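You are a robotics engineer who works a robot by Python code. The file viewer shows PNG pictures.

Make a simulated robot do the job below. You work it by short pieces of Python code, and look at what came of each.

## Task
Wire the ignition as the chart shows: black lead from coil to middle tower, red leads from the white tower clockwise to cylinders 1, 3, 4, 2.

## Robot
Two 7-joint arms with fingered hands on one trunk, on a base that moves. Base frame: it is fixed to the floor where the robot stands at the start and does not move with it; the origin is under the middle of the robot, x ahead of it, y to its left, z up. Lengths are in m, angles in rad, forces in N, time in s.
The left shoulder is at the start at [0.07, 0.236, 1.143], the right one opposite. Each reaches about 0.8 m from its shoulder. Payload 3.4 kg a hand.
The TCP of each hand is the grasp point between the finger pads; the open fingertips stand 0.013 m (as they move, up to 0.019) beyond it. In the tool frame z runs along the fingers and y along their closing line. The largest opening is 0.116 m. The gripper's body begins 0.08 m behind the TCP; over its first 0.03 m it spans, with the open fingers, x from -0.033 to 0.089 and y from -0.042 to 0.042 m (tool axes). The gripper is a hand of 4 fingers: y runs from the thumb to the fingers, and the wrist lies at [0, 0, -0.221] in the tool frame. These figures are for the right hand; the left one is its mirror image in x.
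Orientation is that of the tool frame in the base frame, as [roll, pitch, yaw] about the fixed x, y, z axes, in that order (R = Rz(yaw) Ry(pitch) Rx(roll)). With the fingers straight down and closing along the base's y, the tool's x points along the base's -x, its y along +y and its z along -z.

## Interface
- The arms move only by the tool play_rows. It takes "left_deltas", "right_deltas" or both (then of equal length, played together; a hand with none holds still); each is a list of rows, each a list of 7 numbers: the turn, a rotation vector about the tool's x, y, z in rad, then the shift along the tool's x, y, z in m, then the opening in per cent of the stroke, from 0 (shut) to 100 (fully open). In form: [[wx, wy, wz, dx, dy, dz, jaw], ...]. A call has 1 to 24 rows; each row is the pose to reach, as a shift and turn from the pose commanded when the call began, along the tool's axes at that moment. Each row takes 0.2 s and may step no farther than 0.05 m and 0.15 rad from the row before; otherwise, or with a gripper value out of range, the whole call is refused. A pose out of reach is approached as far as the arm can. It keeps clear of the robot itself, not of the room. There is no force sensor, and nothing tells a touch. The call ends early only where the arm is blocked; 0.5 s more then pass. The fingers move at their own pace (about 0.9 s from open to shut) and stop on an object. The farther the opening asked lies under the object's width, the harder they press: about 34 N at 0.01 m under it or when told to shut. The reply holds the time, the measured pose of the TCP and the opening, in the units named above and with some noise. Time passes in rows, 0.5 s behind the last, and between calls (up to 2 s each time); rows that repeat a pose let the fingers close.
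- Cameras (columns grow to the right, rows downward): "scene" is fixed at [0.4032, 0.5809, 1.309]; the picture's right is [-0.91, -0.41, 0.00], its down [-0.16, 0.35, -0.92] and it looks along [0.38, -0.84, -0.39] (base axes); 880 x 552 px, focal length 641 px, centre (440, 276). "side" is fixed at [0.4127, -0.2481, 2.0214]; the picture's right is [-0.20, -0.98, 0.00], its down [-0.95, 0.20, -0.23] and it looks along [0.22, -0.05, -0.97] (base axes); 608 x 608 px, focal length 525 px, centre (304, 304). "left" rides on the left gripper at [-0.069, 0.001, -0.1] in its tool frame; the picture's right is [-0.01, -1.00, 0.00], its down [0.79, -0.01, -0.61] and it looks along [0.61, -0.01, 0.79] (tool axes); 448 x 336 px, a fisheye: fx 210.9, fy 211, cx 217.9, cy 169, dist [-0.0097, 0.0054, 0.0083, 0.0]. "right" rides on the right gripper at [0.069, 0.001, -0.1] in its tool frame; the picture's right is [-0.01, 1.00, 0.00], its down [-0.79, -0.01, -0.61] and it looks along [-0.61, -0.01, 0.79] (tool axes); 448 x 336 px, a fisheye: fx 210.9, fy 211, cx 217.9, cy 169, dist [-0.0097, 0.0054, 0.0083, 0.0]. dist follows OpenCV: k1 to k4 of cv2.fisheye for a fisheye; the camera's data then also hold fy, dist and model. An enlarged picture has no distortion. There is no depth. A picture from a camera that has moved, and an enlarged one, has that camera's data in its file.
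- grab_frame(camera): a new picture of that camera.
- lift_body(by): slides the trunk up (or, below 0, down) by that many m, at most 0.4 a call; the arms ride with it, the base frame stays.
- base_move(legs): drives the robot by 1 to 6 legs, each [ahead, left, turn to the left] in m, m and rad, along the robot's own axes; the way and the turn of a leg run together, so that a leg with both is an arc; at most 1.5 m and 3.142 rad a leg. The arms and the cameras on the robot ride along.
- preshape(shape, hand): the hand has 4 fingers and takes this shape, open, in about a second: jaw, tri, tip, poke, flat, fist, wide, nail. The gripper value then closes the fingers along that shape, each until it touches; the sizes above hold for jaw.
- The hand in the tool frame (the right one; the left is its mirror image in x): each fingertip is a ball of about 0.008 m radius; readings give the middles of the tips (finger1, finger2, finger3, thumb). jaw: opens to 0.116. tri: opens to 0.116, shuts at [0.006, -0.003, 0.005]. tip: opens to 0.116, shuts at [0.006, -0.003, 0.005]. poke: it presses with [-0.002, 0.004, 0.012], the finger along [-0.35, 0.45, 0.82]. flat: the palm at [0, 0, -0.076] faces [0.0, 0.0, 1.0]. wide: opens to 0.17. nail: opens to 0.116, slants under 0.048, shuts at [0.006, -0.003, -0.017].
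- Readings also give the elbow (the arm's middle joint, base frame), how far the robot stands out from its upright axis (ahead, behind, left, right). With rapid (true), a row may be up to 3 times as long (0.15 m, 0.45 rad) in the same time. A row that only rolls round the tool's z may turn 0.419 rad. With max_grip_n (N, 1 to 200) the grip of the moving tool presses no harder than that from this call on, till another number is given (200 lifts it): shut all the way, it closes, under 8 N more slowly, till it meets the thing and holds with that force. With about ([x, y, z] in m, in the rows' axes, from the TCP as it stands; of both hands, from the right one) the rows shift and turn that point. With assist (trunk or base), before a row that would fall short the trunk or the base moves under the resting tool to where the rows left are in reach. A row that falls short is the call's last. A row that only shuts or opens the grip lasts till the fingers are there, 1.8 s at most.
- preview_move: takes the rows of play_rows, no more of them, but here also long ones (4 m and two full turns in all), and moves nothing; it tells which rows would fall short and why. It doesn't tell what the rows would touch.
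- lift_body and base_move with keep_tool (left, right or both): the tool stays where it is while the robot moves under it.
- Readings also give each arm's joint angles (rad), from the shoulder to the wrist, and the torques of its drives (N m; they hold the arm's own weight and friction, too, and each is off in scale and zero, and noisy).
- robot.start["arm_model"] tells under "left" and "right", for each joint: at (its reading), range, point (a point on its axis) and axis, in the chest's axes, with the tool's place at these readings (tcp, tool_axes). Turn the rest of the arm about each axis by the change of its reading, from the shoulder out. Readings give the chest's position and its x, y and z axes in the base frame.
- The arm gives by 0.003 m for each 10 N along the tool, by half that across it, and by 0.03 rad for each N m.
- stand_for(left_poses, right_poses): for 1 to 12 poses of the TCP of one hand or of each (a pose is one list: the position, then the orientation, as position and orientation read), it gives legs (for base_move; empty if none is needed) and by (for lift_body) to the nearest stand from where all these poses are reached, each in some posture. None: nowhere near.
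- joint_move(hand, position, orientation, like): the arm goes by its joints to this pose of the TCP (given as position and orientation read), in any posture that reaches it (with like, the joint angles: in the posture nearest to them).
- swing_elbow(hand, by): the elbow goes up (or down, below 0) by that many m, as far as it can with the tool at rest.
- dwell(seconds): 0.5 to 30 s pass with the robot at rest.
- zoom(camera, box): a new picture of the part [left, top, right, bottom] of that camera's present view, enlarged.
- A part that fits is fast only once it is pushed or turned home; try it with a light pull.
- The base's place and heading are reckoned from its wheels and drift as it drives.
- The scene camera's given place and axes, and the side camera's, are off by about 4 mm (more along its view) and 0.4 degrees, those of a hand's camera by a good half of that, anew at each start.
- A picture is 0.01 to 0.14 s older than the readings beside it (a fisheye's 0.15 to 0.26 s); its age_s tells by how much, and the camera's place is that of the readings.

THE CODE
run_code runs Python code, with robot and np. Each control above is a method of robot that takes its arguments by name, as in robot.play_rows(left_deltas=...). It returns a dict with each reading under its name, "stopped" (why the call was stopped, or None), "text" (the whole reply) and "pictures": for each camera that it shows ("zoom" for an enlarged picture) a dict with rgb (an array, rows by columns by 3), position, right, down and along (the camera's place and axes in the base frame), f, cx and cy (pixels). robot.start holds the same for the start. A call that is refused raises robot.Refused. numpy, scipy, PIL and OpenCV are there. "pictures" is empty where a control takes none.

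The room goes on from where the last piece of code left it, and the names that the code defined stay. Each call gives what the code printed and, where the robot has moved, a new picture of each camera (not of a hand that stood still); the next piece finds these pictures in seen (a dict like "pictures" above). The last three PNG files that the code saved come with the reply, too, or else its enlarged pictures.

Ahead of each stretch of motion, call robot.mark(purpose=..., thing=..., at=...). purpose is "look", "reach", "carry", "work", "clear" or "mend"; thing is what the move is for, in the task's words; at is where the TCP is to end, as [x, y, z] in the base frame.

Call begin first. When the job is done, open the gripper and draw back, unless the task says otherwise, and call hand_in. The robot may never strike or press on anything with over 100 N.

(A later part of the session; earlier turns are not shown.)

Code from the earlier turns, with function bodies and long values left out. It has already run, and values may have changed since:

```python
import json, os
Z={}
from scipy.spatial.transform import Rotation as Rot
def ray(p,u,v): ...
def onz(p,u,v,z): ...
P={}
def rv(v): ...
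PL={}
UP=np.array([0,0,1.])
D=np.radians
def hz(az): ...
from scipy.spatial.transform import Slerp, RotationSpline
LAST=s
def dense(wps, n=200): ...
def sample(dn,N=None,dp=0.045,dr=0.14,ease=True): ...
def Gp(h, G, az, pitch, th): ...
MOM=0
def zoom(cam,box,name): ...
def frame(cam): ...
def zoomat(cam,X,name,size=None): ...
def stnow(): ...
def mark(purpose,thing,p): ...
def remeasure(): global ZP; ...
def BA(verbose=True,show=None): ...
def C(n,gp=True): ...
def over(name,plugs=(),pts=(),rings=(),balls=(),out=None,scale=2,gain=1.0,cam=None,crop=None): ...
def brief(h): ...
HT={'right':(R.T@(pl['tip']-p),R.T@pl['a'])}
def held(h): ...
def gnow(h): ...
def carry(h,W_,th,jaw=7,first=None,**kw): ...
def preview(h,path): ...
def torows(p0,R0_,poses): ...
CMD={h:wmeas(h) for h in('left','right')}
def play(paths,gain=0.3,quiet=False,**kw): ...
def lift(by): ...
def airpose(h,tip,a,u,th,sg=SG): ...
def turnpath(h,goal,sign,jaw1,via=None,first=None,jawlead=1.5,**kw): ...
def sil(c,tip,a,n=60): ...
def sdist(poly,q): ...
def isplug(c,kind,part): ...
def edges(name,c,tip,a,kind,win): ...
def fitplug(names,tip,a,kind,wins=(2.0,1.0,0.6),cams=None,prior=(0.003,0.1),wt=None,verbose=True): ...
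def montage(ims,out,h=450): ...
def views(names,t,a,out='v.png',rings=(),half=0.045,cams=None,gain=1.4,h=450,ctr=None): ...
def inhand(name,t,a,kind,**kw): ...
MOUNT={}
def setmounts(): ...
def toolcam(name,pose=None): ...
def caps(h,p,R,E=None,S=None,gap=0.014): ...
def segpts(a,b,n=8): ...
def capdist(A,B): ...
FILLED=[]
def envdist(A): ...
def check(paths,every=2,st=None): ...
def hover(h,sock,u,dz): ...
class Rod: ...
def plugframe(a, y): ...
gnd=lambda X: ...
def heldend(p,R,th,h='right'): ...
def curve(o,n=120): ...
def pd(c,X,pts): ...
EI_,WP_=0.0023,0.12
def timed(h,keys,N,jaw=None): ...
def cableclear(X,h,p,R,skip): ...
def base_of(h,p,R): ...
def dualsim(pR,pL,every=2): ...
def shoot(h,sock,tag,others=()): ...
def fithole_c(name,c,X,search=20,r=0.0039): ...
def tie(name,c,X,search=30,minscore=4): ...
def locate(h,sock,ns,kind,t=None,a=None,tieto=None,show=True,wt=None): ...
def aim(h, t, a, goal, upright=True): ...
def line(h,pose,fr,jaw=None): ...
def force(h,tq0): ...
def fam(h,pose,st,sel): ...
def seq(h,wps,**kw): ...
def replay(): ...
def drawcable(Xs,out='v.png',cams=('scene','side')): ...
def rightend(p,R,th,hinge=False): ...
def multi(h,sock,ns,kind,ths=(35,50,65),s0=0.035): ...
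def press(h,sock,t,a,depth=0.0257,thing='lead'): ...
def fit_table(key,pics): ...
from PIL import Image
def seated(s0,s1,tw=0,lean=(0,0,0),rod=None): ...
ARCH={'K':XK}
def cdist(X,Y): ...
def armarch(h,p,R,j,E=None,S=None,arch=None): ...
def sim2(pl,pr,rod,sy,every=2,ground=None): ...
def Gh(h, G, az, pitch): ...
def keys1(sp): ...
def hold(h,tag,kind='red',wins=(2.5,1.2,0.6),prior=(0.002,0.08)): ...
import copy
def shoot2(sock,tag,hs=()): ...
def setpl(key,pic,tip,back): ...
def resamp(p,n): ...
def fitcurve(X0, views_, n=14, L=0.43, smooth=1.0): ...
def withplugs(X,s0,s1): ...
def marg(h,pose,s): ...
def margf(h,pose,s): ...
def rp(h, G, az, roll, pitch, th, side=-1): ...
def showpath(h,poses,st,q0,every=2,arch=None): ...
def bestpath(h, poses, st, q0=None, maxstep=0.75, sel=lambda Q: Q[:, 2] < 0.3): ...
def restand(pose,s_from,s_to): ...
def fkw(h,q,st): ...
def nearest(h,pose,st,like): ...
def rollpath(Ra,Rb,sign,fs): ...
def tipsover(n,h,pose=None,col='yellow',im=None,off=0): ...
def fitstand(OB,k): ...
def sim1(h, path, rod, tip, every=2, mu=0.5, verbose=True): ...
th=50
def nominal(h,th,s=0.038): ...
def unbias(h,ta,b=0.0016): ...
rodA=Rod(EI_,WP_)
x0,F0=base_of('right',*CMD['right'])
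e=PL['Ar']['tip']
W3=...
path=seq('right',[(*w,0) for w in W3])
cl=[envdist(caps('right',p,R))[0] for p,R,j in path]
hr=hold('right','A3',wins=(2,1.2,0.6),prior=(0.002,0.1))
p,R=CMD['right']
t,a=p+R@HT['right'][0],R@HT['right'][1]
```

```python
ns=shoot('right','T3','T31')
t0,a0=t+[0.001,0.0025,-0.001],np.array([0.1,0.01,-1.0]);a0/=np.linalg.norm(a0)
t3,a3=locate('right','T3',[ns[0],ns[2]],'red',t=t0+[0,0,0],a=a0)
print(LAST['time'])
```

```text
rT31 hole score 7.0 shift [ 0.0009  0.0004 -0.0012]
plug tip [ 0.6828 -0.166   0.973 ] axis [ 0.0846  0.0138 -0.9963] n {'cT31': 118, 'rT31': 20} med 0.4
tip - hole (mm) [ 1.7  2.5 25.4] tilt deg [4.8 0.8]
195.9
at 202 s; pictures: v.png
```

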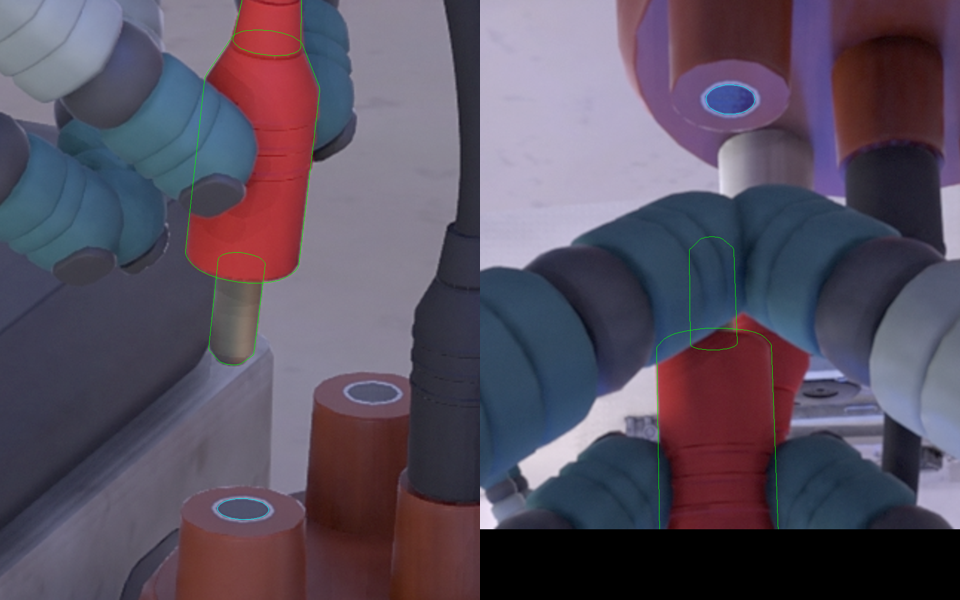

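```python
g=aim('right',t3,a3,P['T3']+UP*0.003)
print(envdist(caps('right',*g)),envdist(caps('right',g[0]-UP*0.02,g[1])))
mark('carry','red lead for cylinder 3',g[0])
r=play({'right':line('right',g,[.3,.7,1,1])},gain=0,quiet=True)
ns=shoot2('T3','T32',('right',));t3,a3=locate('right','T3',ns[:2],'red')
Image.fromarray(Z[ns[2]]['rgb']).save('r.png')
```

```text
(0.0125, 'tip', 'plugM') (0.0091, 'tip', 'plugM')
err [ 0.0004 -0.0008  0.0008] [-0.0035 -0.0006  0.0012]
plug tip [ 0.6819 -0.1696  0.9511] axis [-0.0063  0.0034 -1.    ] n {'cT32': 113, 'sT32': 24} med 0.41
tip - hole (mm) [ 0.8 -1.1  3.5] tilt deg [-0.4  0.2]
at 204 s; pictures: scene, right, side, v.png, r.png
```

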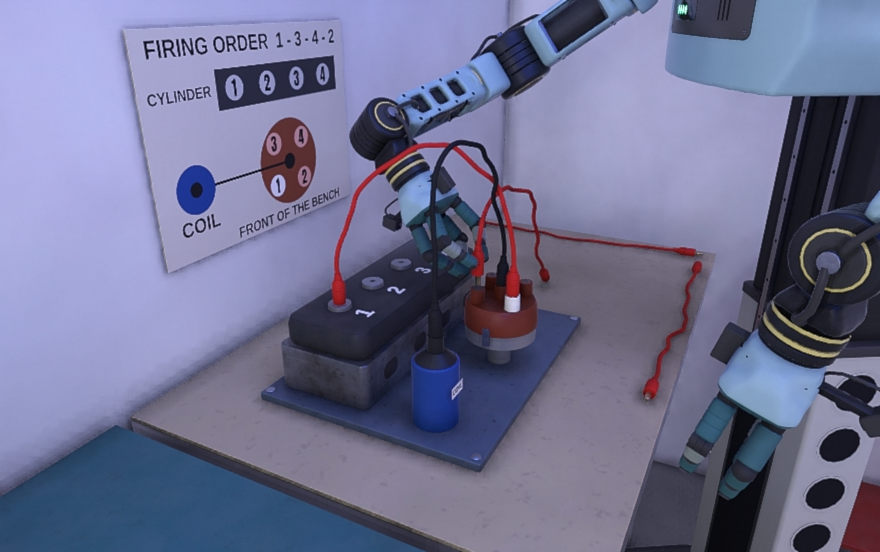

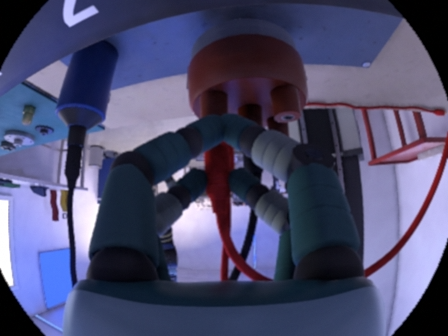

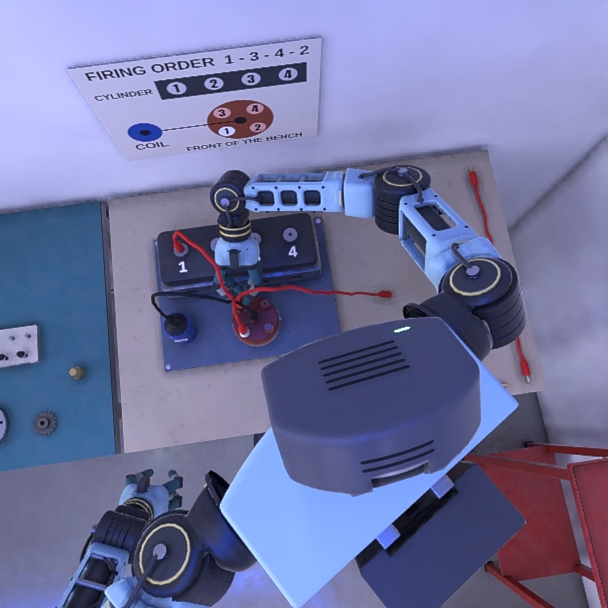

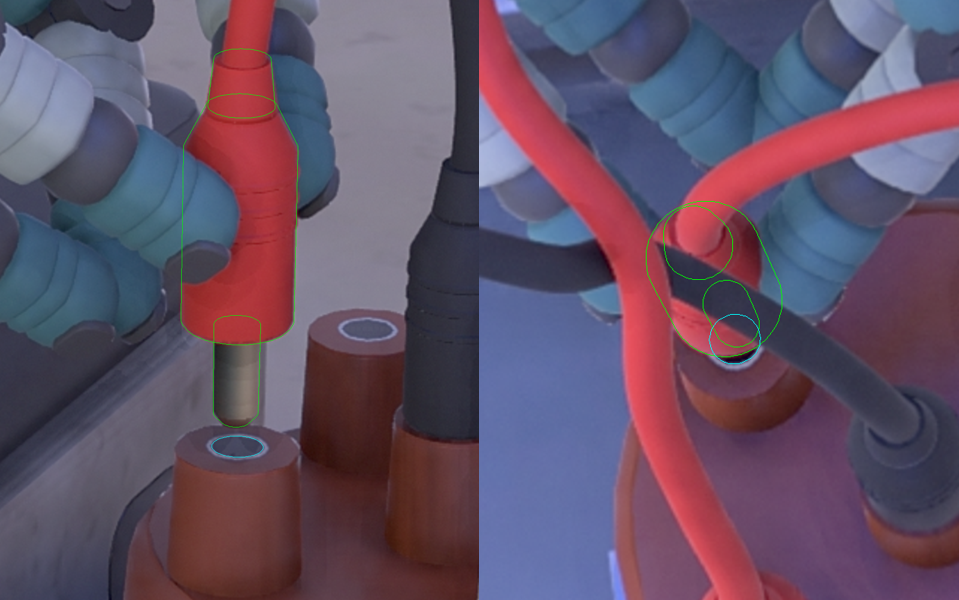

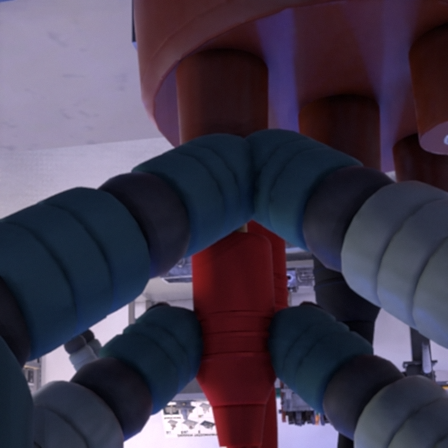

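```python
tqR=press('right','T3',t3,a3,thing='red lead into the next tower clockwise')
ns=shoot2('T3','T33');t_,a_=locate('right','T3',ns,'red',t=P['T3']-UP*0.016,a=-UP)
```

```text
err [ 0.0009 -0.0006  0.0093] [0.005  0.0097 0.0018]
right t 205.8 p [ 0.7003 -0.1745  0.9611] rpy [ 3.117   0.75   -0.2299] gap 0.0062 q [ 0.86   0.38  -1.26   1.173 -1.435  1.48  -0.225] tq [6.11, 2.5, -1.37, -1.78, -2.49, -0.68, 0.03] chest z 1.3738
  tips [[0.0187, 0.004, 0.0042], [-0.0185, 0.0097, 0.0027], [-0.0187, -0.015, 0.0041], [0.0184, -0.0036, 0.0018]]
force on hand [ 2.0173  0.3239 24.3334]
plug tip [ 0.6812 -0.1685  0.931 ] axis [-0.0175  0.0067 -0.9998] n {'cT33': 73, 'sT33': 30} med 0.37
tip - hole (mm) [  0.    0.1 -16.5] tilt deg [-1.   0.4]
at 206 s; pictures: scene, right, side, v.png
```

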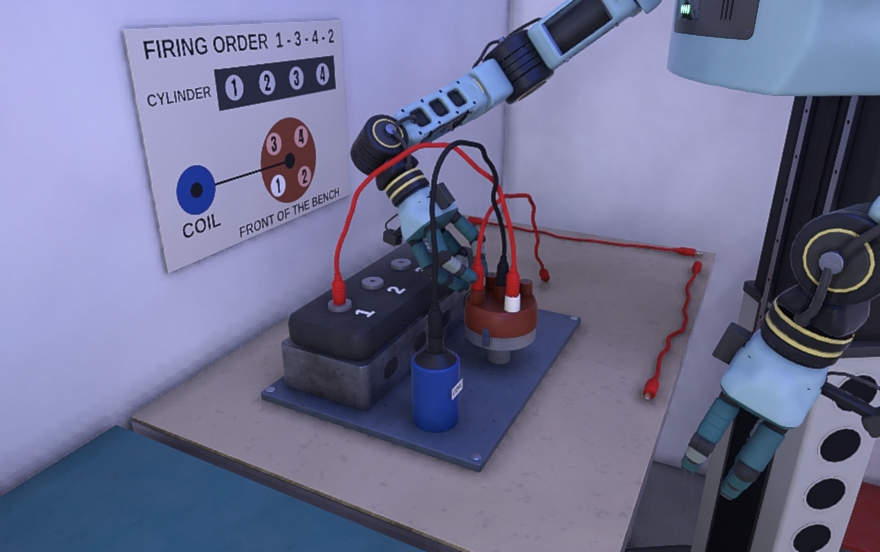

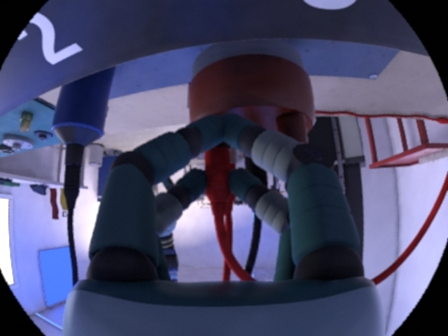

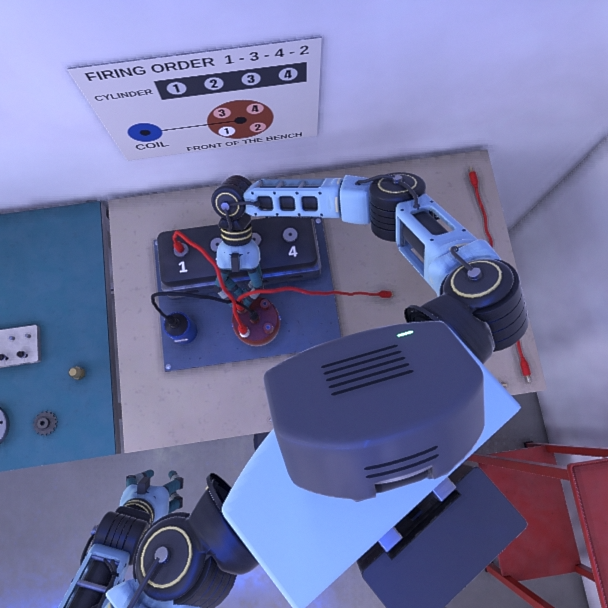

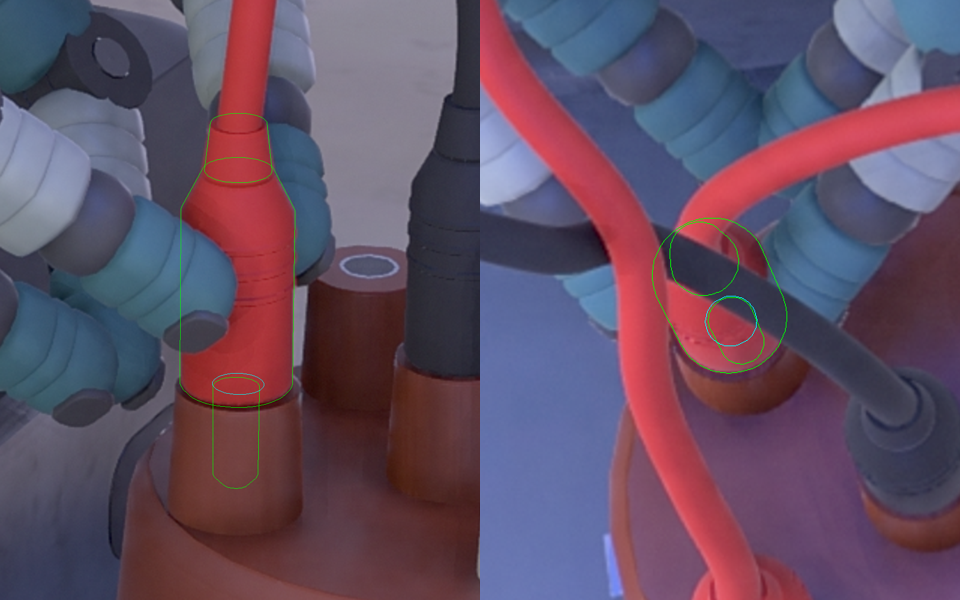

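```python
FILLED.append('T3')
def pull(h,sock,tq,thing,top=0.0108):
    mark('work',thing+' (light pull)',CMD[h][0]+UP*top)
    r=play({h:[(CMD[h][0]+UP*z,CMD[h][1],0) for z in(0.005,0.009,top)]},gain=0,quiet=True);print('force',force(h,tq))
    ns=shoot2(sock,sock+'p');return locate(h,sock,ns,'red',t=P[sock]-UP*0.016,a=-UP)
pull('right','T3',tqR,'red lead for cylinder 3',0.0115)
zoom('scene',[490,235,600,304],'cAr1');zoom('side',[350,260,420,330],'sAr1')
```

```text
err [ 0.0008 -0.0011 -0.0016] [-0.0047 -0.0024  0.0009]
force [-0.0696  3.163  -4.7455]
plug tip [ 0.6812 -0.1685  0.931 ] axis [-0.0126  0.0055 -0.9999] n {'cT3p': 72, 'sT3p': 29} med 0.38
tip - hole (mm) [  0.1   0.  -16.5] tilt deg [-0.7  0.3]
at 210 s; pictures: scene, side, v.png, cAr1.png, sAr1.png
```

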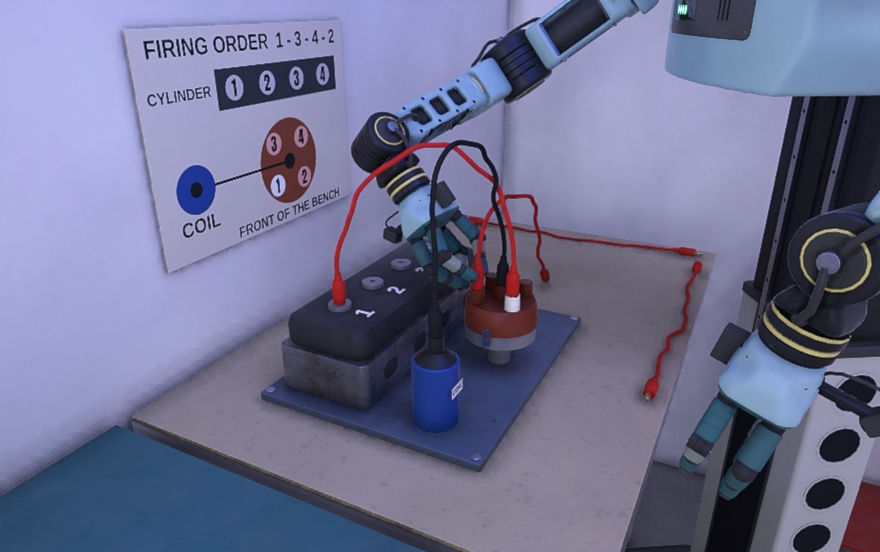

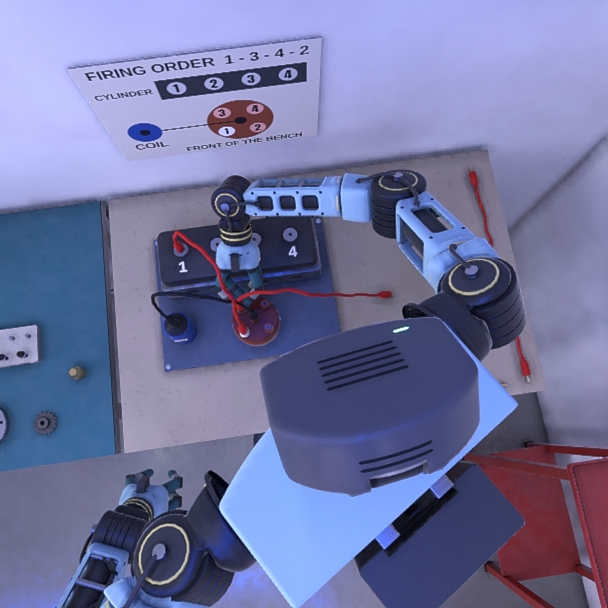

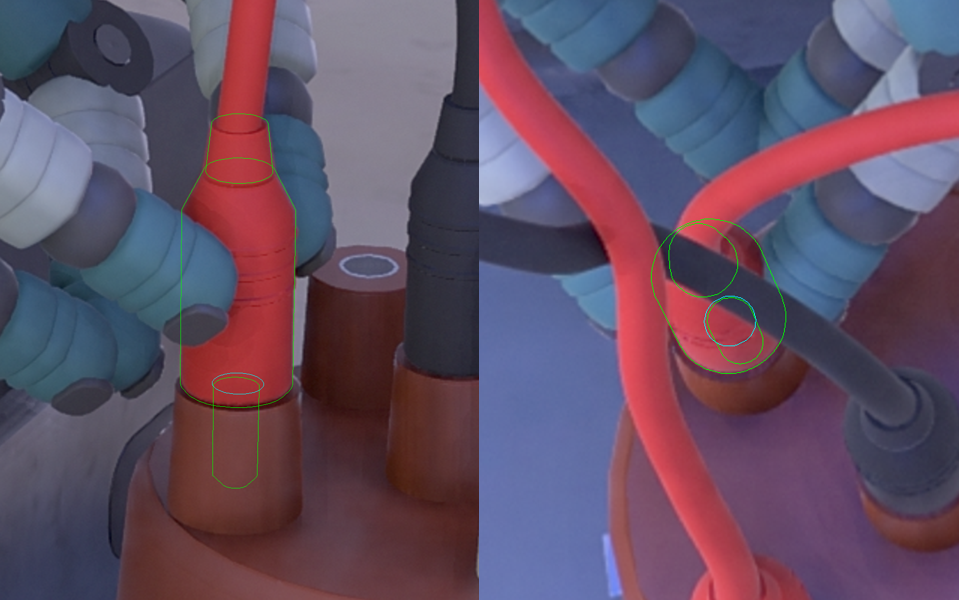

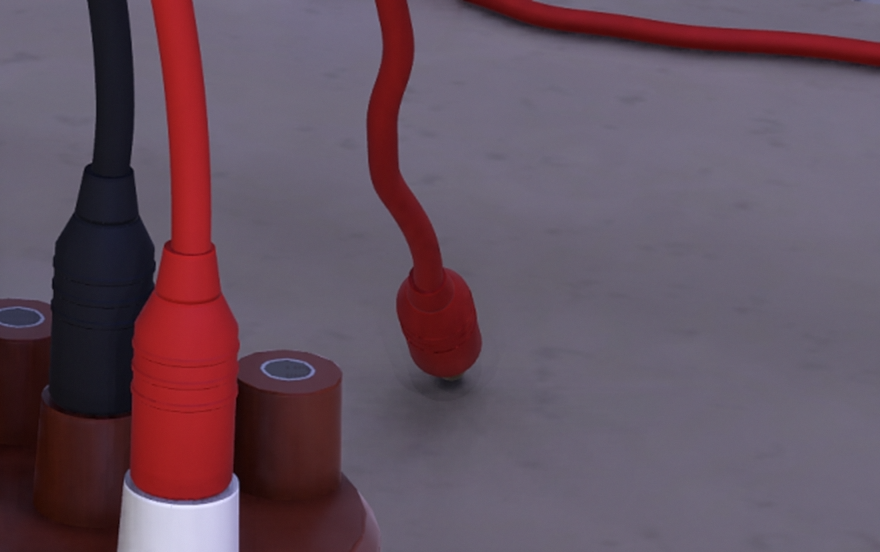

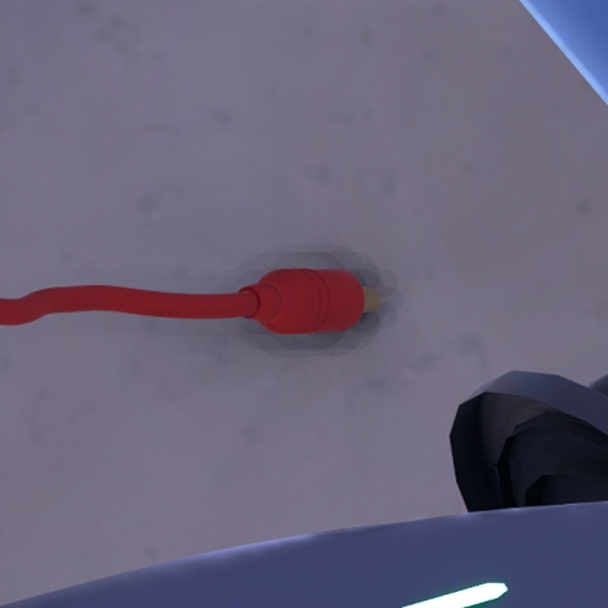

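```python
tip=onz(C('sAr1'),378,298,0.820)
o1_,d1=ray(C('sAr1'),248,303);o2_,d2=ray(C('cAr1'),427,278)
k=np.linalg.lstsq(np.c_[d1,-d2],o2_-o1_,rcond=None)[0];bk=(o1_+k[0]*d1+o2_+k[1]*d2)/2;a=(tip-bk)/np.linalg.norm(tip-bk);print(tip,bk,np.linalg.norm(tip-bk))
tA,aA=fitplug(['cAr1','sAr1'],tip,a,'red',wins=(2.5,1.2,0.6));views(['cAr1','sAr1'],tA,aA)
azA=np.degrees(np.arctan2(aA[1],aA[0]))%360;ptA=-np.degrees(np.arcsin(aA[2]));GA2=tA-0.038*aA;print(azA,ptA,GA2)
```

```text
[ 0.6715 -0.5175  0.82  ] [ 0.6687 -0.4749  0.8591] 0.057858825473490715
plug tip [ 0.6716 -0.5164  0.8194] axis [ 0.0513 -0.7258 -0.6859] n {'cAr1': 68, 'sAr1': 95} med 0.5
274.04041760383603 43.310133544639335 [ 0.6696 -0.4889  0.8455]
at 210 s; pictures: v.png
```

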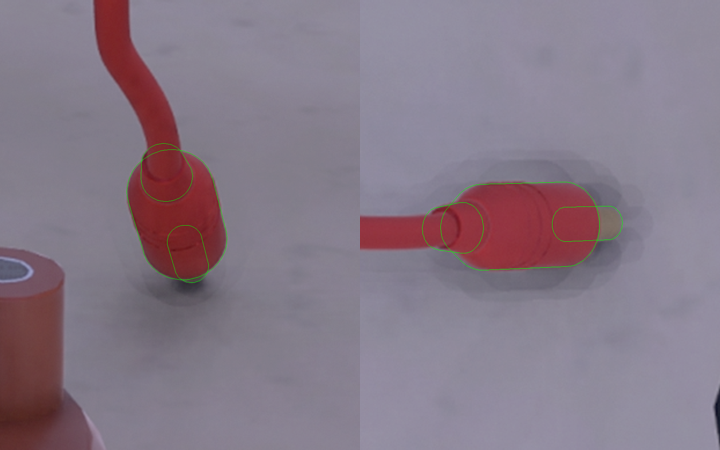

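```python
def nomHT(h,th):
    sg=1 if h=='right' else -1;a=np.array([sg*np.cos(D(th)),0,np.sin(D(th))]);return np.array([-0.019*sg,0,0.005])+0.038*a,a
def restrod(sock,t,a):
    x0=P[sock]+UP*0.0425;d=t-x0;d[2]=0;d/=np.linalg.norm(d);F0=plugframe(UP,np.cross(UP,d));r=Rod(EI_,WP_)
    r.init([x0,x0+UP*0.05+d*0.02,x0+UP*0.07+d*0.12,t-0.15*a,t-0.0585*a,t],F0);o=r.solve(x0,F0,end=dict(tip=t));return r,x0,F0,o
def simfix(h,path,rod,x0,F0,R0h,every=2,skip=()):
    # far plug rides with the hand from hand orientation R0h on
    rel=R0h.T@rod.Q[-1];a_t=HT[h][1];ax=np.cross(rel[:,2],a_t);rel=rv(ax)@rel;outs=[]
    for k in sorted(set(list(range(0,len(path),every))+[len(path)-1])):
        p,R=path[k][:2];t,a=p+R@HT[h][0],R@HT[h][1];o=rod.solve(x0,F0,end=dict(G=t-0.036*a,R=R@rel));X=curve(o);outs.append(o)
        print(k,'pivot %.3f'%(o['M1']@R[:,1]),'M',np.linalg.norm(o['M1']).round(3),'F %.2f'%np.linalg.norm(o['F1']),'apex',X[X[:,2].argmax()].round(3),{n:round(cdist(X,Y),3) for n,Y in ARCH.items() if n not in skip},cableclear(X,h,p,R,(0,20)))
    return outs
rod3,x03,F03,o3=restrod('T3',tA,aA);print('model pitch',-np.degrees(np.arcsin(o3['Q'][-1][2,2])));X3=curve(o3)
th2=65;HT0=HT['right'];HT['right']=nomHT('right',th2);g2=Gp('right',GA2,azA,ptA,th2)
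for uf in(300,325):
    Wc=[g2,Gh('right',[0.69,-0.465,0.905],278,55),Gh('right',[0.745,-0.40,0.98],(278+uf)/2,73),Gh('right',[0.805,-0.30,1.02],uf-6,87),hover('right','C3',uf,0.028)]
    pc=sample(dense([(*w,0) for w in Wc]));print(uf,len(pc))
    rr=copy.deepcopy(rod3);oo=simfix('right',pc+[(*hover('right','C3',uf,-0.016),0)],rr,x03,F03,g2[1])
    print(curve(oo[-1])[::12].round(3).tolist())
HT['right']=HT0
```

```text
model pitch 28.595762408559843
300 10
0 pivot -0.003 M 0.005 F 0.31 apex [ 0.666 -0.248  1.069] {'K': 0.012, '1': 0.036} (0.002, 'box')
2 pivot -0.004 M 0.006 F 0.36 apex [ 0.676 -0.274  1.114] {'K': 0.012, '1': 0.029} (0.005, 'box')
4 pivot -0.004 M 0.006 F 0.37 apex [ 0.706 -0.267  1.151] {'K': 0.014, '1': 0.02} (0.009, 'box')
6 pivot -0.004 M 0.006 F 0.37 apex [ 0.741 -0.235  1.176] {'K': 0.016, '1': 0.007} (0.012, 'box')
8 pivot -0.008 M 0.011 F 0.39 apex [ 0.755 -0.192  1.18 ] {'K': 0.016, '1': -0.005} (0.008, 'box')
10 pivot -0.016 M 0.018 F 0.44 apex [ 0.756 -0.2    1.157] {'K': 0.015, '1': 0.009} (-0.003, 'box')
[[0.681, -0.169, 0.99], [0.681, -0.166, 1.039], [0.686, -0.164, 1.087], [0.705, -0.172, 1.131], [0.741, -0.192, 1.156], [0.783, -0.215, 1.149], [0.813, -0.229, 1.114], [0.826, -0.231, 1.067], [0.827, -0.226, 1.019], [0.825, -0.222, 0.97]]
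325 12
0 pivot -0.003 M 0.005 F 0.32 apex [ 0.666 -0.248  1.069] {'K': 0.012, '1': 0.036} (0.002, 'box')
2 pivot -0.004 M 0.006 F 0.36 apex [ 0.67  -0.272  1.106] {'K': 0.012, '1': 0.03} (0.005, 'box')
4 pivot -0.003 M 0.006 F 0.37 apex [ 0.682 -0.275  1.132] {'K': 0.012, '1': 0.024} (0.008, 'box')
6 pivot -0.002 M 0.005 F 0.36 apex [ 0.704 -0.265  1.157] {'K': 0.012, '1': 0.017} (0.011, 'box')
8 pivot -0.003 M 0.006 F 0.37 apex [ 0.736 -0.235  1.177] {'K': 0.014, '1': 0.006} (0.013, 'box')
10 pivot -0.007 M 0.01 F 0.39 apex [ 0.752 -0.195  1.18 ] {'K': 0.013, '1': -0.006} (0.009, 'box')
12 pivot -0.015 M 0.017 F 0.43 apex [ 0.756 -0.2    1.157] {'K': 0.014, '1': 0.009} (0.0, 'box')
[[0.681, -0.169, 0.99], [0.68, -0.166, 1.039], [0.685, -0.165, 1.087], [0.705, -0.173, 1.131], [0.741, -0.192, 1.155], [0.784, -0.214, 1.149], [0.814, -0.228, 1.114], [0.827, -0.23, 1.067], [0.827, -0.226, 1.019], [0.825, -0.222, 0.97]]
at 210 s; pictures: none, as the robot has not moved
```

```python
th2=62;GA2=tA-0.039*aA;g2=Gp('right',GA2,azA,ptA,th2);hov2=(g2[0]-g2[1][:,2]*0.028,g2[1])
p,R=CMD['right'];sl=Slerp([0,1],Rot.from_matrix([R,g2[1]]))
w=[(p+hz(-12)*0.02+UP*0.008,R,20),(p+hz(-14)*0.05+UP*0.025,sl(0.04).as_matrix(),23),(np.array([0.775,-0.29,1.0]),sl(0.33).as_matrix(),26),(np.array([0.735,-0.42,0.965]),sl(0.72).as_matrix(),28),(np.array([0.675,-0.482,0.91]),sl(0.97).as_matrix(),28),(*hov2,28)]
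pth=[(p,R,20)]+sample(dense([(p,R,20)]+w));print(len(pth))
# the lead as it really lies
X3r=fitcurve(resamp(o3['X'][:-1],60),[('scene_full%d'%MOM if frame('scene') else 0,[(478,262),(481,235),(488,212),(505,198),(527,196),(534,215),(538,240),(540,257),(543,269)]),(frame('side'),[(250,298),(270,290),(300,289),(335,294),(360,293),(378,295)])],smooth=1.5)
o=showpath('right',pth,stnow(),LAST['right_joint angles'],every=2,arch={**ARCH,'3':X3r[12:]});preview('right',pth)
```

```text
15
rms 1.43 len 0.454 apex [ 0.674 -0.219  1.056]
0 [ 0.699 -0.174  0.963] ([0.9, 0.4, -1.2, 1.2, -1.5, 1.5, -0.2], 0.52, 0.02, [0.73, -0.48, 1.21]) (0.0001, 'tip', 'plugT3') (0.017, 'tip', 'K')
2 [ 0.752 -0.19   0.99 ] ([0.9, 0.5, -1.2, 1.2, -1.4, 1.5, -0.2], 0.47, 0.08, [0.75, -0.49, 1.23]) (0.0285, 'tip', 'cover') (0.055, 'tip', '3')
4 [ 0.772 -0.251  0.999] ([0.9, 0.7, -1.2, 1.5, -1.5, 1.5, 0.1], 0.5, 0.16, [0.75, -0.55, 1.24]) (0.0366, 'tip', 'C3') (0.062, 'prox', '3')
6 [ 0.773 -0.314  0.998] ([0.8, 0.9, -1.1, 1.8, -1.7, 1.5, 0.4], 0.51, 0.14, [0.73, -0.61, 1.25]) (0.034, 'tip', 'C4') (0.063, 'prox', '3')
8 [ 0.757 -0.373  0.984] ([0.7, 1.1, -1.2, 2.0, -1.8, 1.4, 0.7], 0.51, 0.15, [0.72, -0.66, 1.27]) (0.0331, 'tip', 'cover') (0.051, 'prox', '3')
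10 [ 0.732 -0.425  0.963] ([0.5, 1.2, -1.0, 2.2, -2.1, 1.5, 1.0], 0.35, 0.15, [0.69, -0.69, 1.27]) (0.0432, 'tip', 'cover') (0.03, 'tip', '3')
12 [ 0.687 -0.467  0.929] ([0.2, 1.2, -1.1, 2.3, -2.4, 1.5, 1.4], 0.26, 0.18, [0.67, -0.7, 1.26]) (0.0732, 'prox', 'cover') (0.012, 'tip', '3')
14 [ 0.67  -0.496  0.883] ([0.1, 1.1, -1.1, 2.2, -2.6, 1.5, 1.5], 0.29, 0.05, [0.65, -0.7, 1.24]) (0.0466, 'tip', 'table') (0.01, 'box', '3')
every row is in reach
right fingertips at the last pose, as now bent (base frame): [[0.671, -0.515, 0.886], [0.662, -0.48, 0.875], [0.687, -0.478, 0.874], [0.679, -0.514, 0.888]]
at 213 s; pictures: scene, side
```

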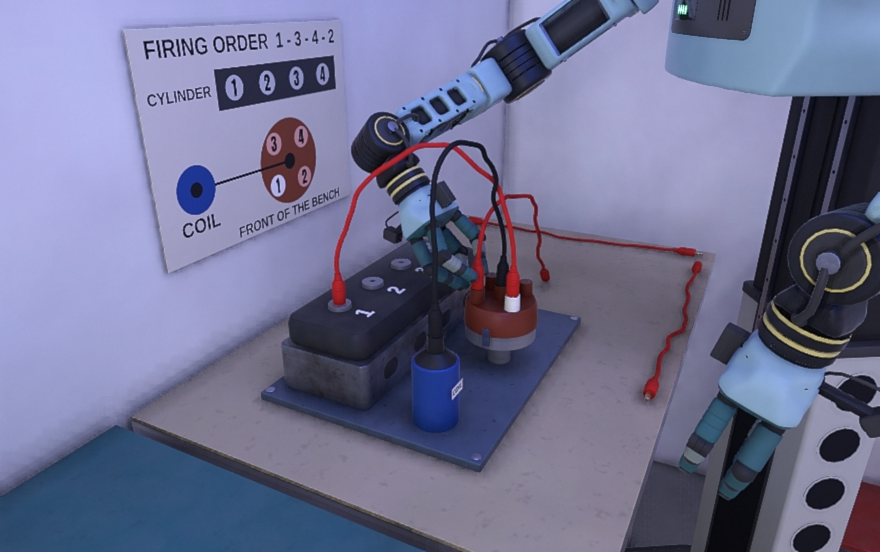

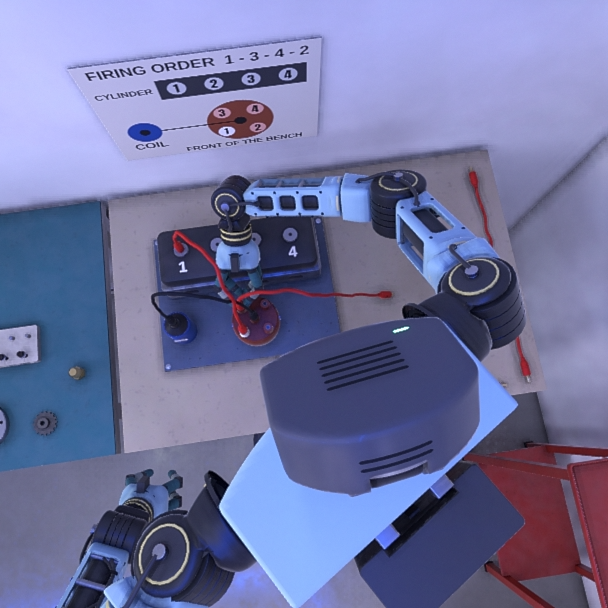

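```python
print(X3r[70::6].round(3).tolist())
for th2 in(58,60,62):
    g2=Gp('right',GA2,azA,ptA,th2);print(th2,cableclear(X3r,'right',*g2,(0,12)))
th2=61;g2=Gp('right',GA2,azA,ptA,th2);nrm=UP*np.cos(D(ptA))+hz(azA)*np.sin(D(ptA));hov2=(g2[0]+nrm*0.012-g2[1][:,2]*0.012,g2[1])
sl=Slerp([0,1],Rot.from_matrix([R,g2[1]]))
w=[(p+hz(-12)*0.02+UP*0.008,R,20),(p+hz(-14)*0.05+UP*0.025,sl(0.04).as_matrix(),23),(np.array([0.775,-0.29,1.0]),sl(0.33).as_matrix(),26),(np.array([0.745,-0.43,0.965]),sl(0.72).as_matrix(),28),(np.array([0.68,-0.505,0.912]),sl(0.97).as_matrix(),28),(*hov2,28)]
pth=[(p,R,20)]+sample(dense([(p,R,20)]+w));print(len(pth))
print([armarch('right',*q,arch={'3':X3r[12:]})[:2] for q in pth]);print([envdist(caps('right',*q[:2],gap=0.024))[0] for q in pth])
```

```text
[[0.66, -0.364, 0.989], [0.661, -0.379, 0.972], [0.663, -0.394, 0.955], [0.665, -0.41, 0.938], [0.667, -0.425, 0.921], [0.668, -0.439, 0.903], [0.67, -0.454, 0.886], [0.667, -0.467, 0.868], [0.654, -0.47, 0.85]]
58 (0.006, 'box')
60 (0.003, 'box')
62 (-0.001, 'box')
15
[(0.039, 'prox'), (0.046, 'tip'), (0.055, 'tip'), (0.059, 'prox'), (0.062, 'prox'), (0.064, 'prox'), (0.064, 'prox'), (0.06, 'prox'), (0.056, 'tip'), (0.049, 'tip'), (0.041, 'tip'), (0.033, 'tip'), (0.032, 'tip'), (0.024, 'tip'), (0.017, 'tip')]
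[0.0045, 0.0153, 0.0284, 0.0338, 0.0361, 0.0368, 0.0337, 0.0345, 0.0322, 0.0348, 0.0553, 0.0777, 0.091, 0.0596, 0.0403]
at 213 s; pictures: none, as the robot has not moved
```

```python
th2=60;g2=Gp('right',GA2,azA,ptA,th2);hov2=(g2[0]+nrm*0.012-g2[1][:,2]*0.012,g2[1]);sl=Slerp([0,1],Rot.from_matrix([R,g2[1]]))
w=[(p+hz(-12)*0.02+UP*0.008,R,20),(p+hz(-14)*0.05+UP*0.025,sl(0.04).as_matrix(),23),(np.array([0.775,-0.29,1.0]),sl(0.33).as_matrix(),26),(np.array([0.745,-0.43,0.965]),sl(0.72).as_matrix(),28),(np.array([0.68,-0.505,0.912]),sl(0.97).as_matrix(),28),(*hov2,28)]
pth=[(p,R,20)]+sample(dense([(p,R,20)]+w))
mark('reach','red lead for cylinder 3, free plug',g2[0])
r=play({'right':pth+[pth[-1]]},gain=0.5)
def lookplug(h,t,a,tag,fixed=('scene',)):
    n=h[0]+tag;zoomat(h,t-0.025*a,n,130);os.remove(n+'.png');c=toolcam(n,CMD[h])
    t1,a1=fitplug([n],t,a,'red',cams={n:c},wins=(3,1.5,0.7),prior=(0.003,0.03));m=t1-0.025*a1;d=c['position']-m;t1=t1+d/np.linalg.norm(d)*0.012*np.linalg.norm(d)
    print('hand cam: plug - expected',((t1-0.038*a1)-(t-0.038*a)).round(4));views([n],t1,a1,cams={n:c},out='v1.png');ims=[]
    for cam in fixed:
        n2=('c' if cam=='scene' else 's')+tag;zoomat(cam,t-0.035*a+UP*0.01,n2,None if cam=='scene' else 70);os.remove(n2+'.png');ims.append(tipsover(n2,h,im=over(n2,[(t,a)],out='none',scale=1,gain=1.3)))
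    if ims: montage(ims,'v2.png',552)
    return t1,a1
t1,a1=lookplug('right',tA,aA,'A5',('scene','side'))
```

```text
err [-0.0005 -0.0008  0.0001] [ 0.0004 -0.0015 -0.0022]
right t 217.8 p [ 0.6706 -0.5104  0.8767] rpy [-3.14   -0.291  -1.5029] gap 0.0313 q [ 0.463  1.216 -1.529  2.15  -2.525  1.318  1.635] tq [5.3, 3.84, 3.74, 2.62, 0.11, 0.39, -0.03] chest z 1.3741
  tips [[0.0183, 0.024, 0.005], [-0.0187, 0.0242, 0.0046], [-0.0193, -0.0236, 0.0044], [0.0183, -0.0237, 0.0047]]
plug tip [ 0.6715 -0.5148  0.8173] axis [ 0.0543 -0.6842 -0.7273] n {'rA5': 148} med 0.37
hand cam: plug - expected [-0.0001 -0.0005  0.0013]
at 218 s; pictures: scene, right, side, v1.png, v2.png
```

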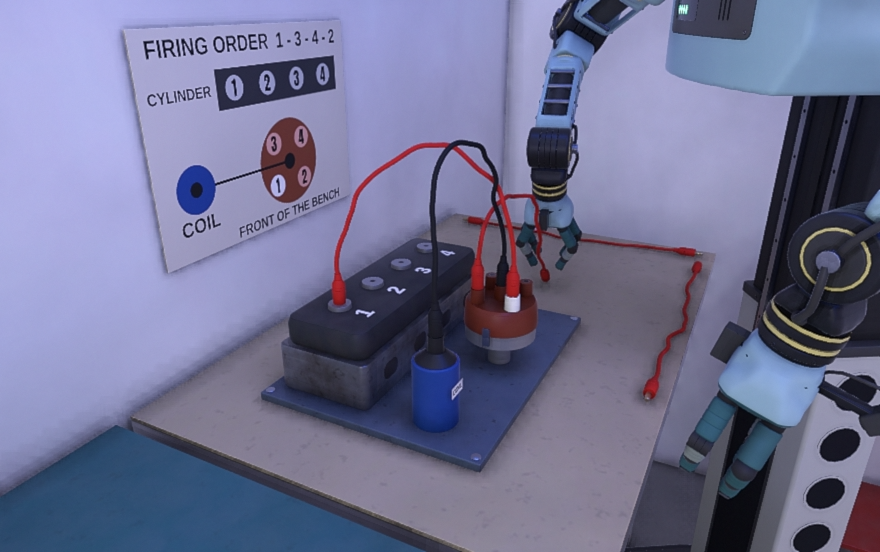

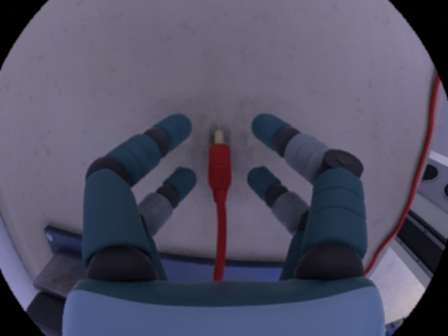

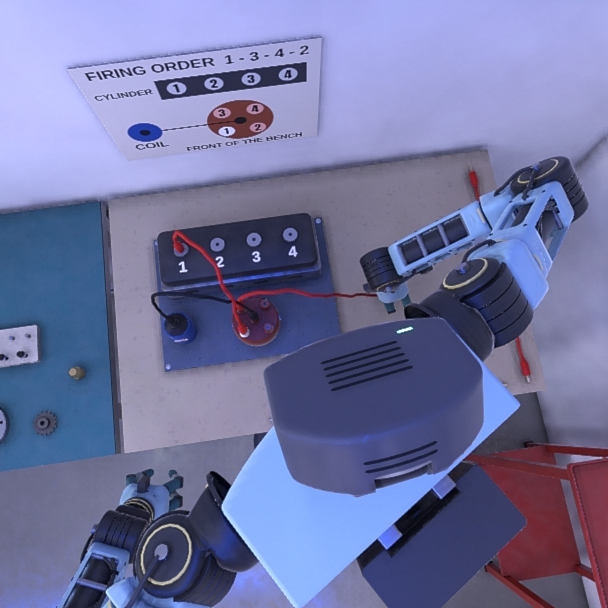

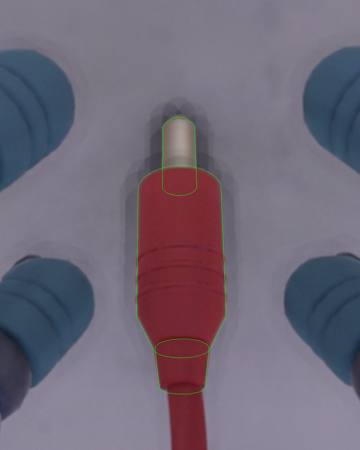

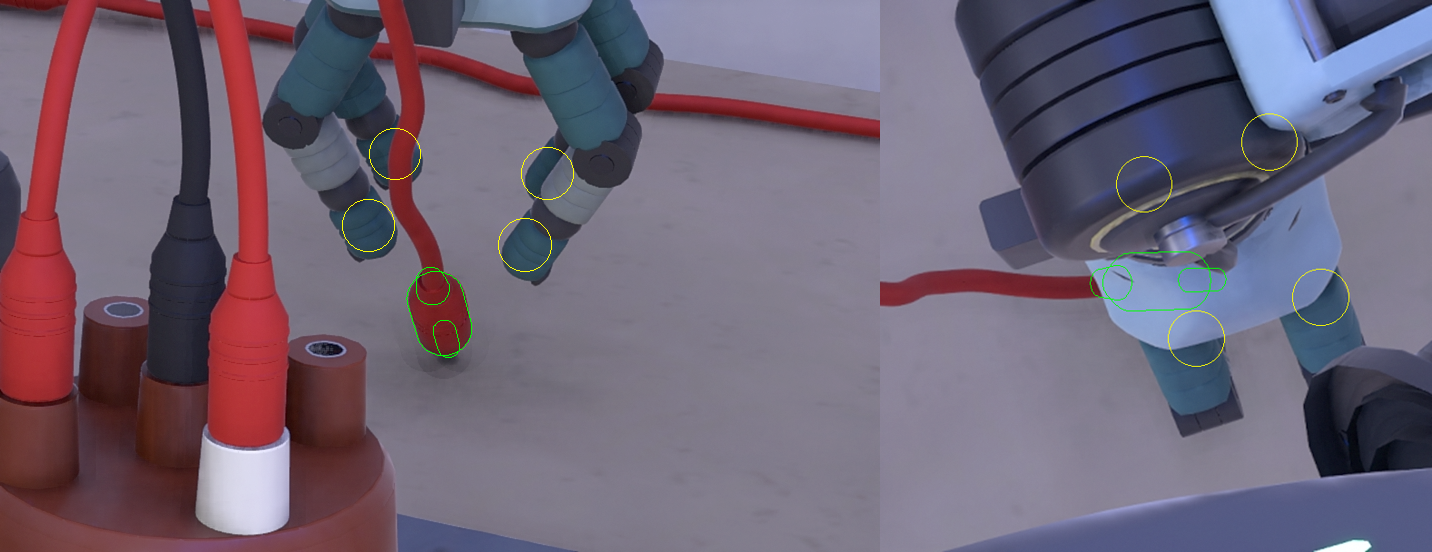

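```python
g=(g2[0]+[0,-0.0002,0.001],g2[1])
r=play({'right':line('right',g,[0.4,0.8,1,1],jaw=25)+[(*g,0)]},gain=0)
HT['right']=nominal('right',61,0.039);hr=hold('right','A6',wins=(2,1.2,0.6),prior=(0.002,0.05))
```

```text
err [ 0.0018 -0.0005 -0.0002] [-0.0016 -0.0016 -0.0022]
right t 220.8 p [ 0.6726 -0.5056  0.8572] rpy [-3.14   -0.293  -1.5029] gap 0.0013 q [ 0.49   1.162 -1.576  2.077 -2.531  1.29   1.644] tq [5.06, 3.96, 3.54, 2.88, 0.04, 0.33, 0.04] chest z 1.3742
  tips [[0.0188, 0.0057, 0.0038], [-0.0189, 0.0133, 0.004], [-0.0188, -0.0105, 0.0047], [0.0193, -0.0025, 0.0027]]
plug tip [-0.0031  0.0028  0.0411] axis [ 0.4678 -0.0034  0.8838] n {'rA6': 108} med 0.22
grip s 0.0234 toward camera -0.0028 lateral 0.0029 theta 62.1
at 221 s; pictures: scene, right, side, right_v.png
```

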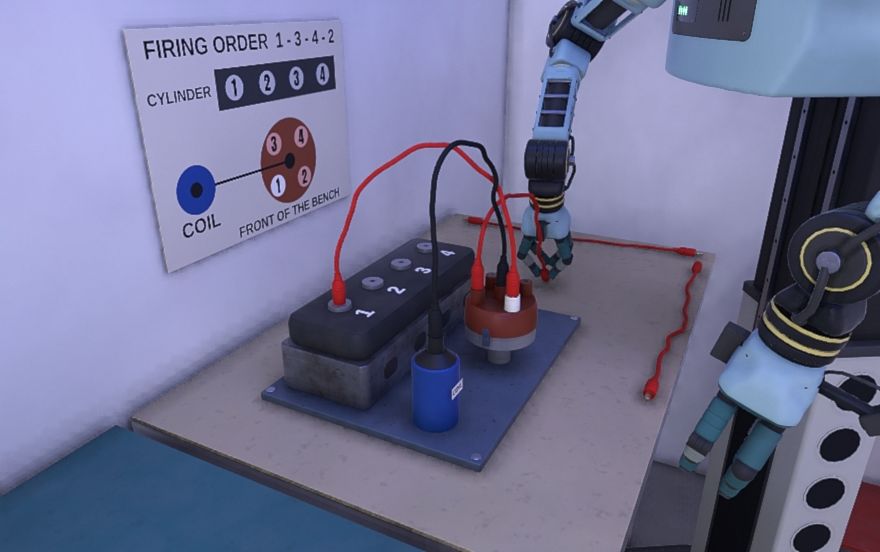

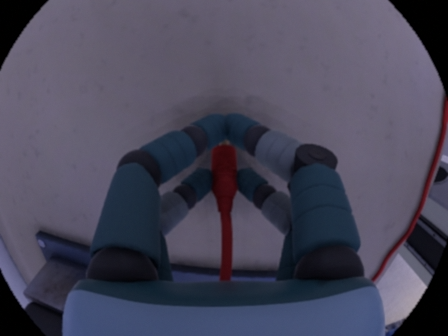

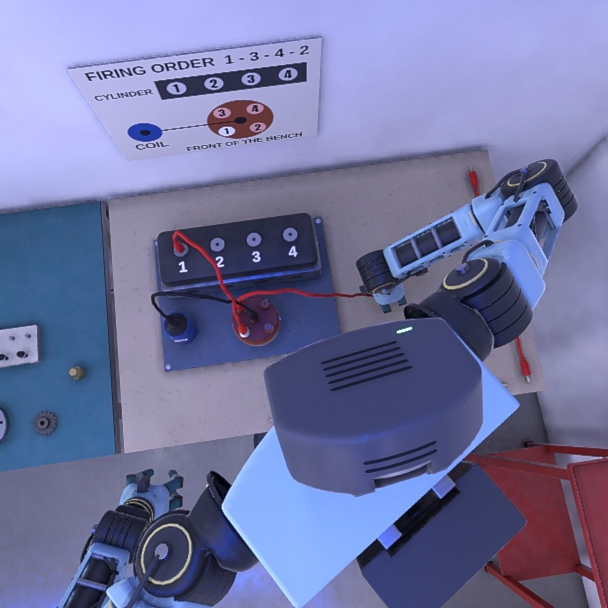

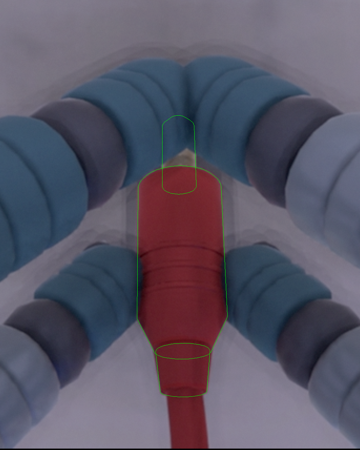

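```python
HT['right']=unbias('right',hr);uf=312
Wc=[Gh('right',[0.685,-0.468,0.905],277,54),Gh('right',[0.74,-0.405,0.985],290,73),Gh('right',[0.80,-0.305,1.022],305,87),hover('right','C3',uf,0.028)]
pc=seq('right',[(*w,0) for w in Wc],dp=0.038);print(len(pc))
o=showpath('right',pc,stnow(),LAST['right_joint angles'],every=2)
txt=robot.preview_move(right_deltas=torows(*CMD['right'],pc))['text'];print(txt)
ok='every row is in reach' in txt and min(envdist(caps('right',*q[:2]))[0] for q in pc)>0.012
if ok:
    mark('carry','red lead for cylinder 3',pc[-1][0]);r=play({'right':pc+[pc[-1]]},gain=0.5)
    ns=shoot('right','C3','C30');tc,ac=locate('right','C3',ns,'red')
```

```text
12
0 [ 0.676 -0.5    0.876] ([0.5, 1.2, -1.5, 2.1, -2.5, 1.3, 1.6], 0.35, 0.08, [0.68, -0.7, 1.27]) (0.0404, 'tip', 'table') (0.202, 'wrist', 'K')
2 [ 0.703 -0.474  0.936] ([0.4, 1.4, -1.2, 2.3, -2.3, 1.2, 1.4], 0.21, 0.18, [0.67, -0.72, 1.31]) (0.0879, 'prox', 'cover') (0.223, 'box', 'K')
4 [ 0.742 -0.433  0.981] ([0.4, 1.5, -1.0, 2.3, -2.0, 1.0, 1.0], 0.24, 0.18, [0.67, -0.73, 1.34]) (0.0663, 'tip', 'cover') (0.223, 'box', 'K')
6 [ 0.782 -0.38   1.008] ([0.4, 1.3, -0.8, 2.1, -1.7, 1.2, 0.7], 0.43, 0.14, [0.68, -0.71, 1.3]) (0.0643, 'tip', 'cover') (0.193, 'tip', 'K')
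8 [ 0.815 -0.318  1.019] ([0.6, 1.1, -0.9, 1.8, -1.6, 1.3, 0.4], 0.69, 0.14, [0.71, -0.65, 1.26]) (0.0574, 'tip', 'C4') (0.171, 'tip', 'K')
10 [ 0.838 -0.25   1.009] ([0.8, 0.8, -1.0, 1.5, -1.7, 1.4, 0.3], 0.63, 0.16, [0.74, -0.58, 1.23]) (0.0512, 'tip', 'cover') (0.133, 'prox', '1')
11 [ 0.841 -0.235  1.004] ([0.8, 0.7, -1.0, 1.4, -1.6, 1.4, 0.3], 0.64, 0.08, [0.74, -0.57, 1.23]) (0.0444, 'tip', 'C3') (0.121, 'prox', '1')
every row is in reach
right fingertips at the last pose, as now bent (base frame): [[0.848, -0.249, 0.991], [0.82, -0.23, 1.009], [0.838, -0.213, 1.009], [0.855, -0.244, 0.992]]
err [ 0.0032  0.0001 -0.0004] [-0.0019 -0.002   0.0048]
right t 223.9 p [ 0.8446 -0.2352  1.0035] rpy [ 3.138   0.484  -0.8329] gap 0.0013 q [ 0.955  0.77  -1.227  1.44  -1.511  1.257  0.269] tq [14.14, 1.91, 7.41, 2.17, 0.27, -0.15, 0.06] chest z 1.3757
  tips [[0.0188, 0.0057, 0.0038], [-0.0189, 0.0133, 0.004], [-0.0188, -0.0105, 0.0047], [0.0193, -0.0025, 0.0027]]
rC30 hole score 7.9 shift [ 0.0009 -0.0012 -0.0017]
plug tip [ 0.8284 -0.2235  0.968 ] axis [-0.0165 -0.0003 -0.9999] n {'cC30': 129, 'sC30': 46, 'rC30': 70} med 0.44
tip - hole (mm) [ 3.  -1.5 26.3] tilt deg [-0.9 -0. ]
at 224 s; pictures: scene, right, side, v.png
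```

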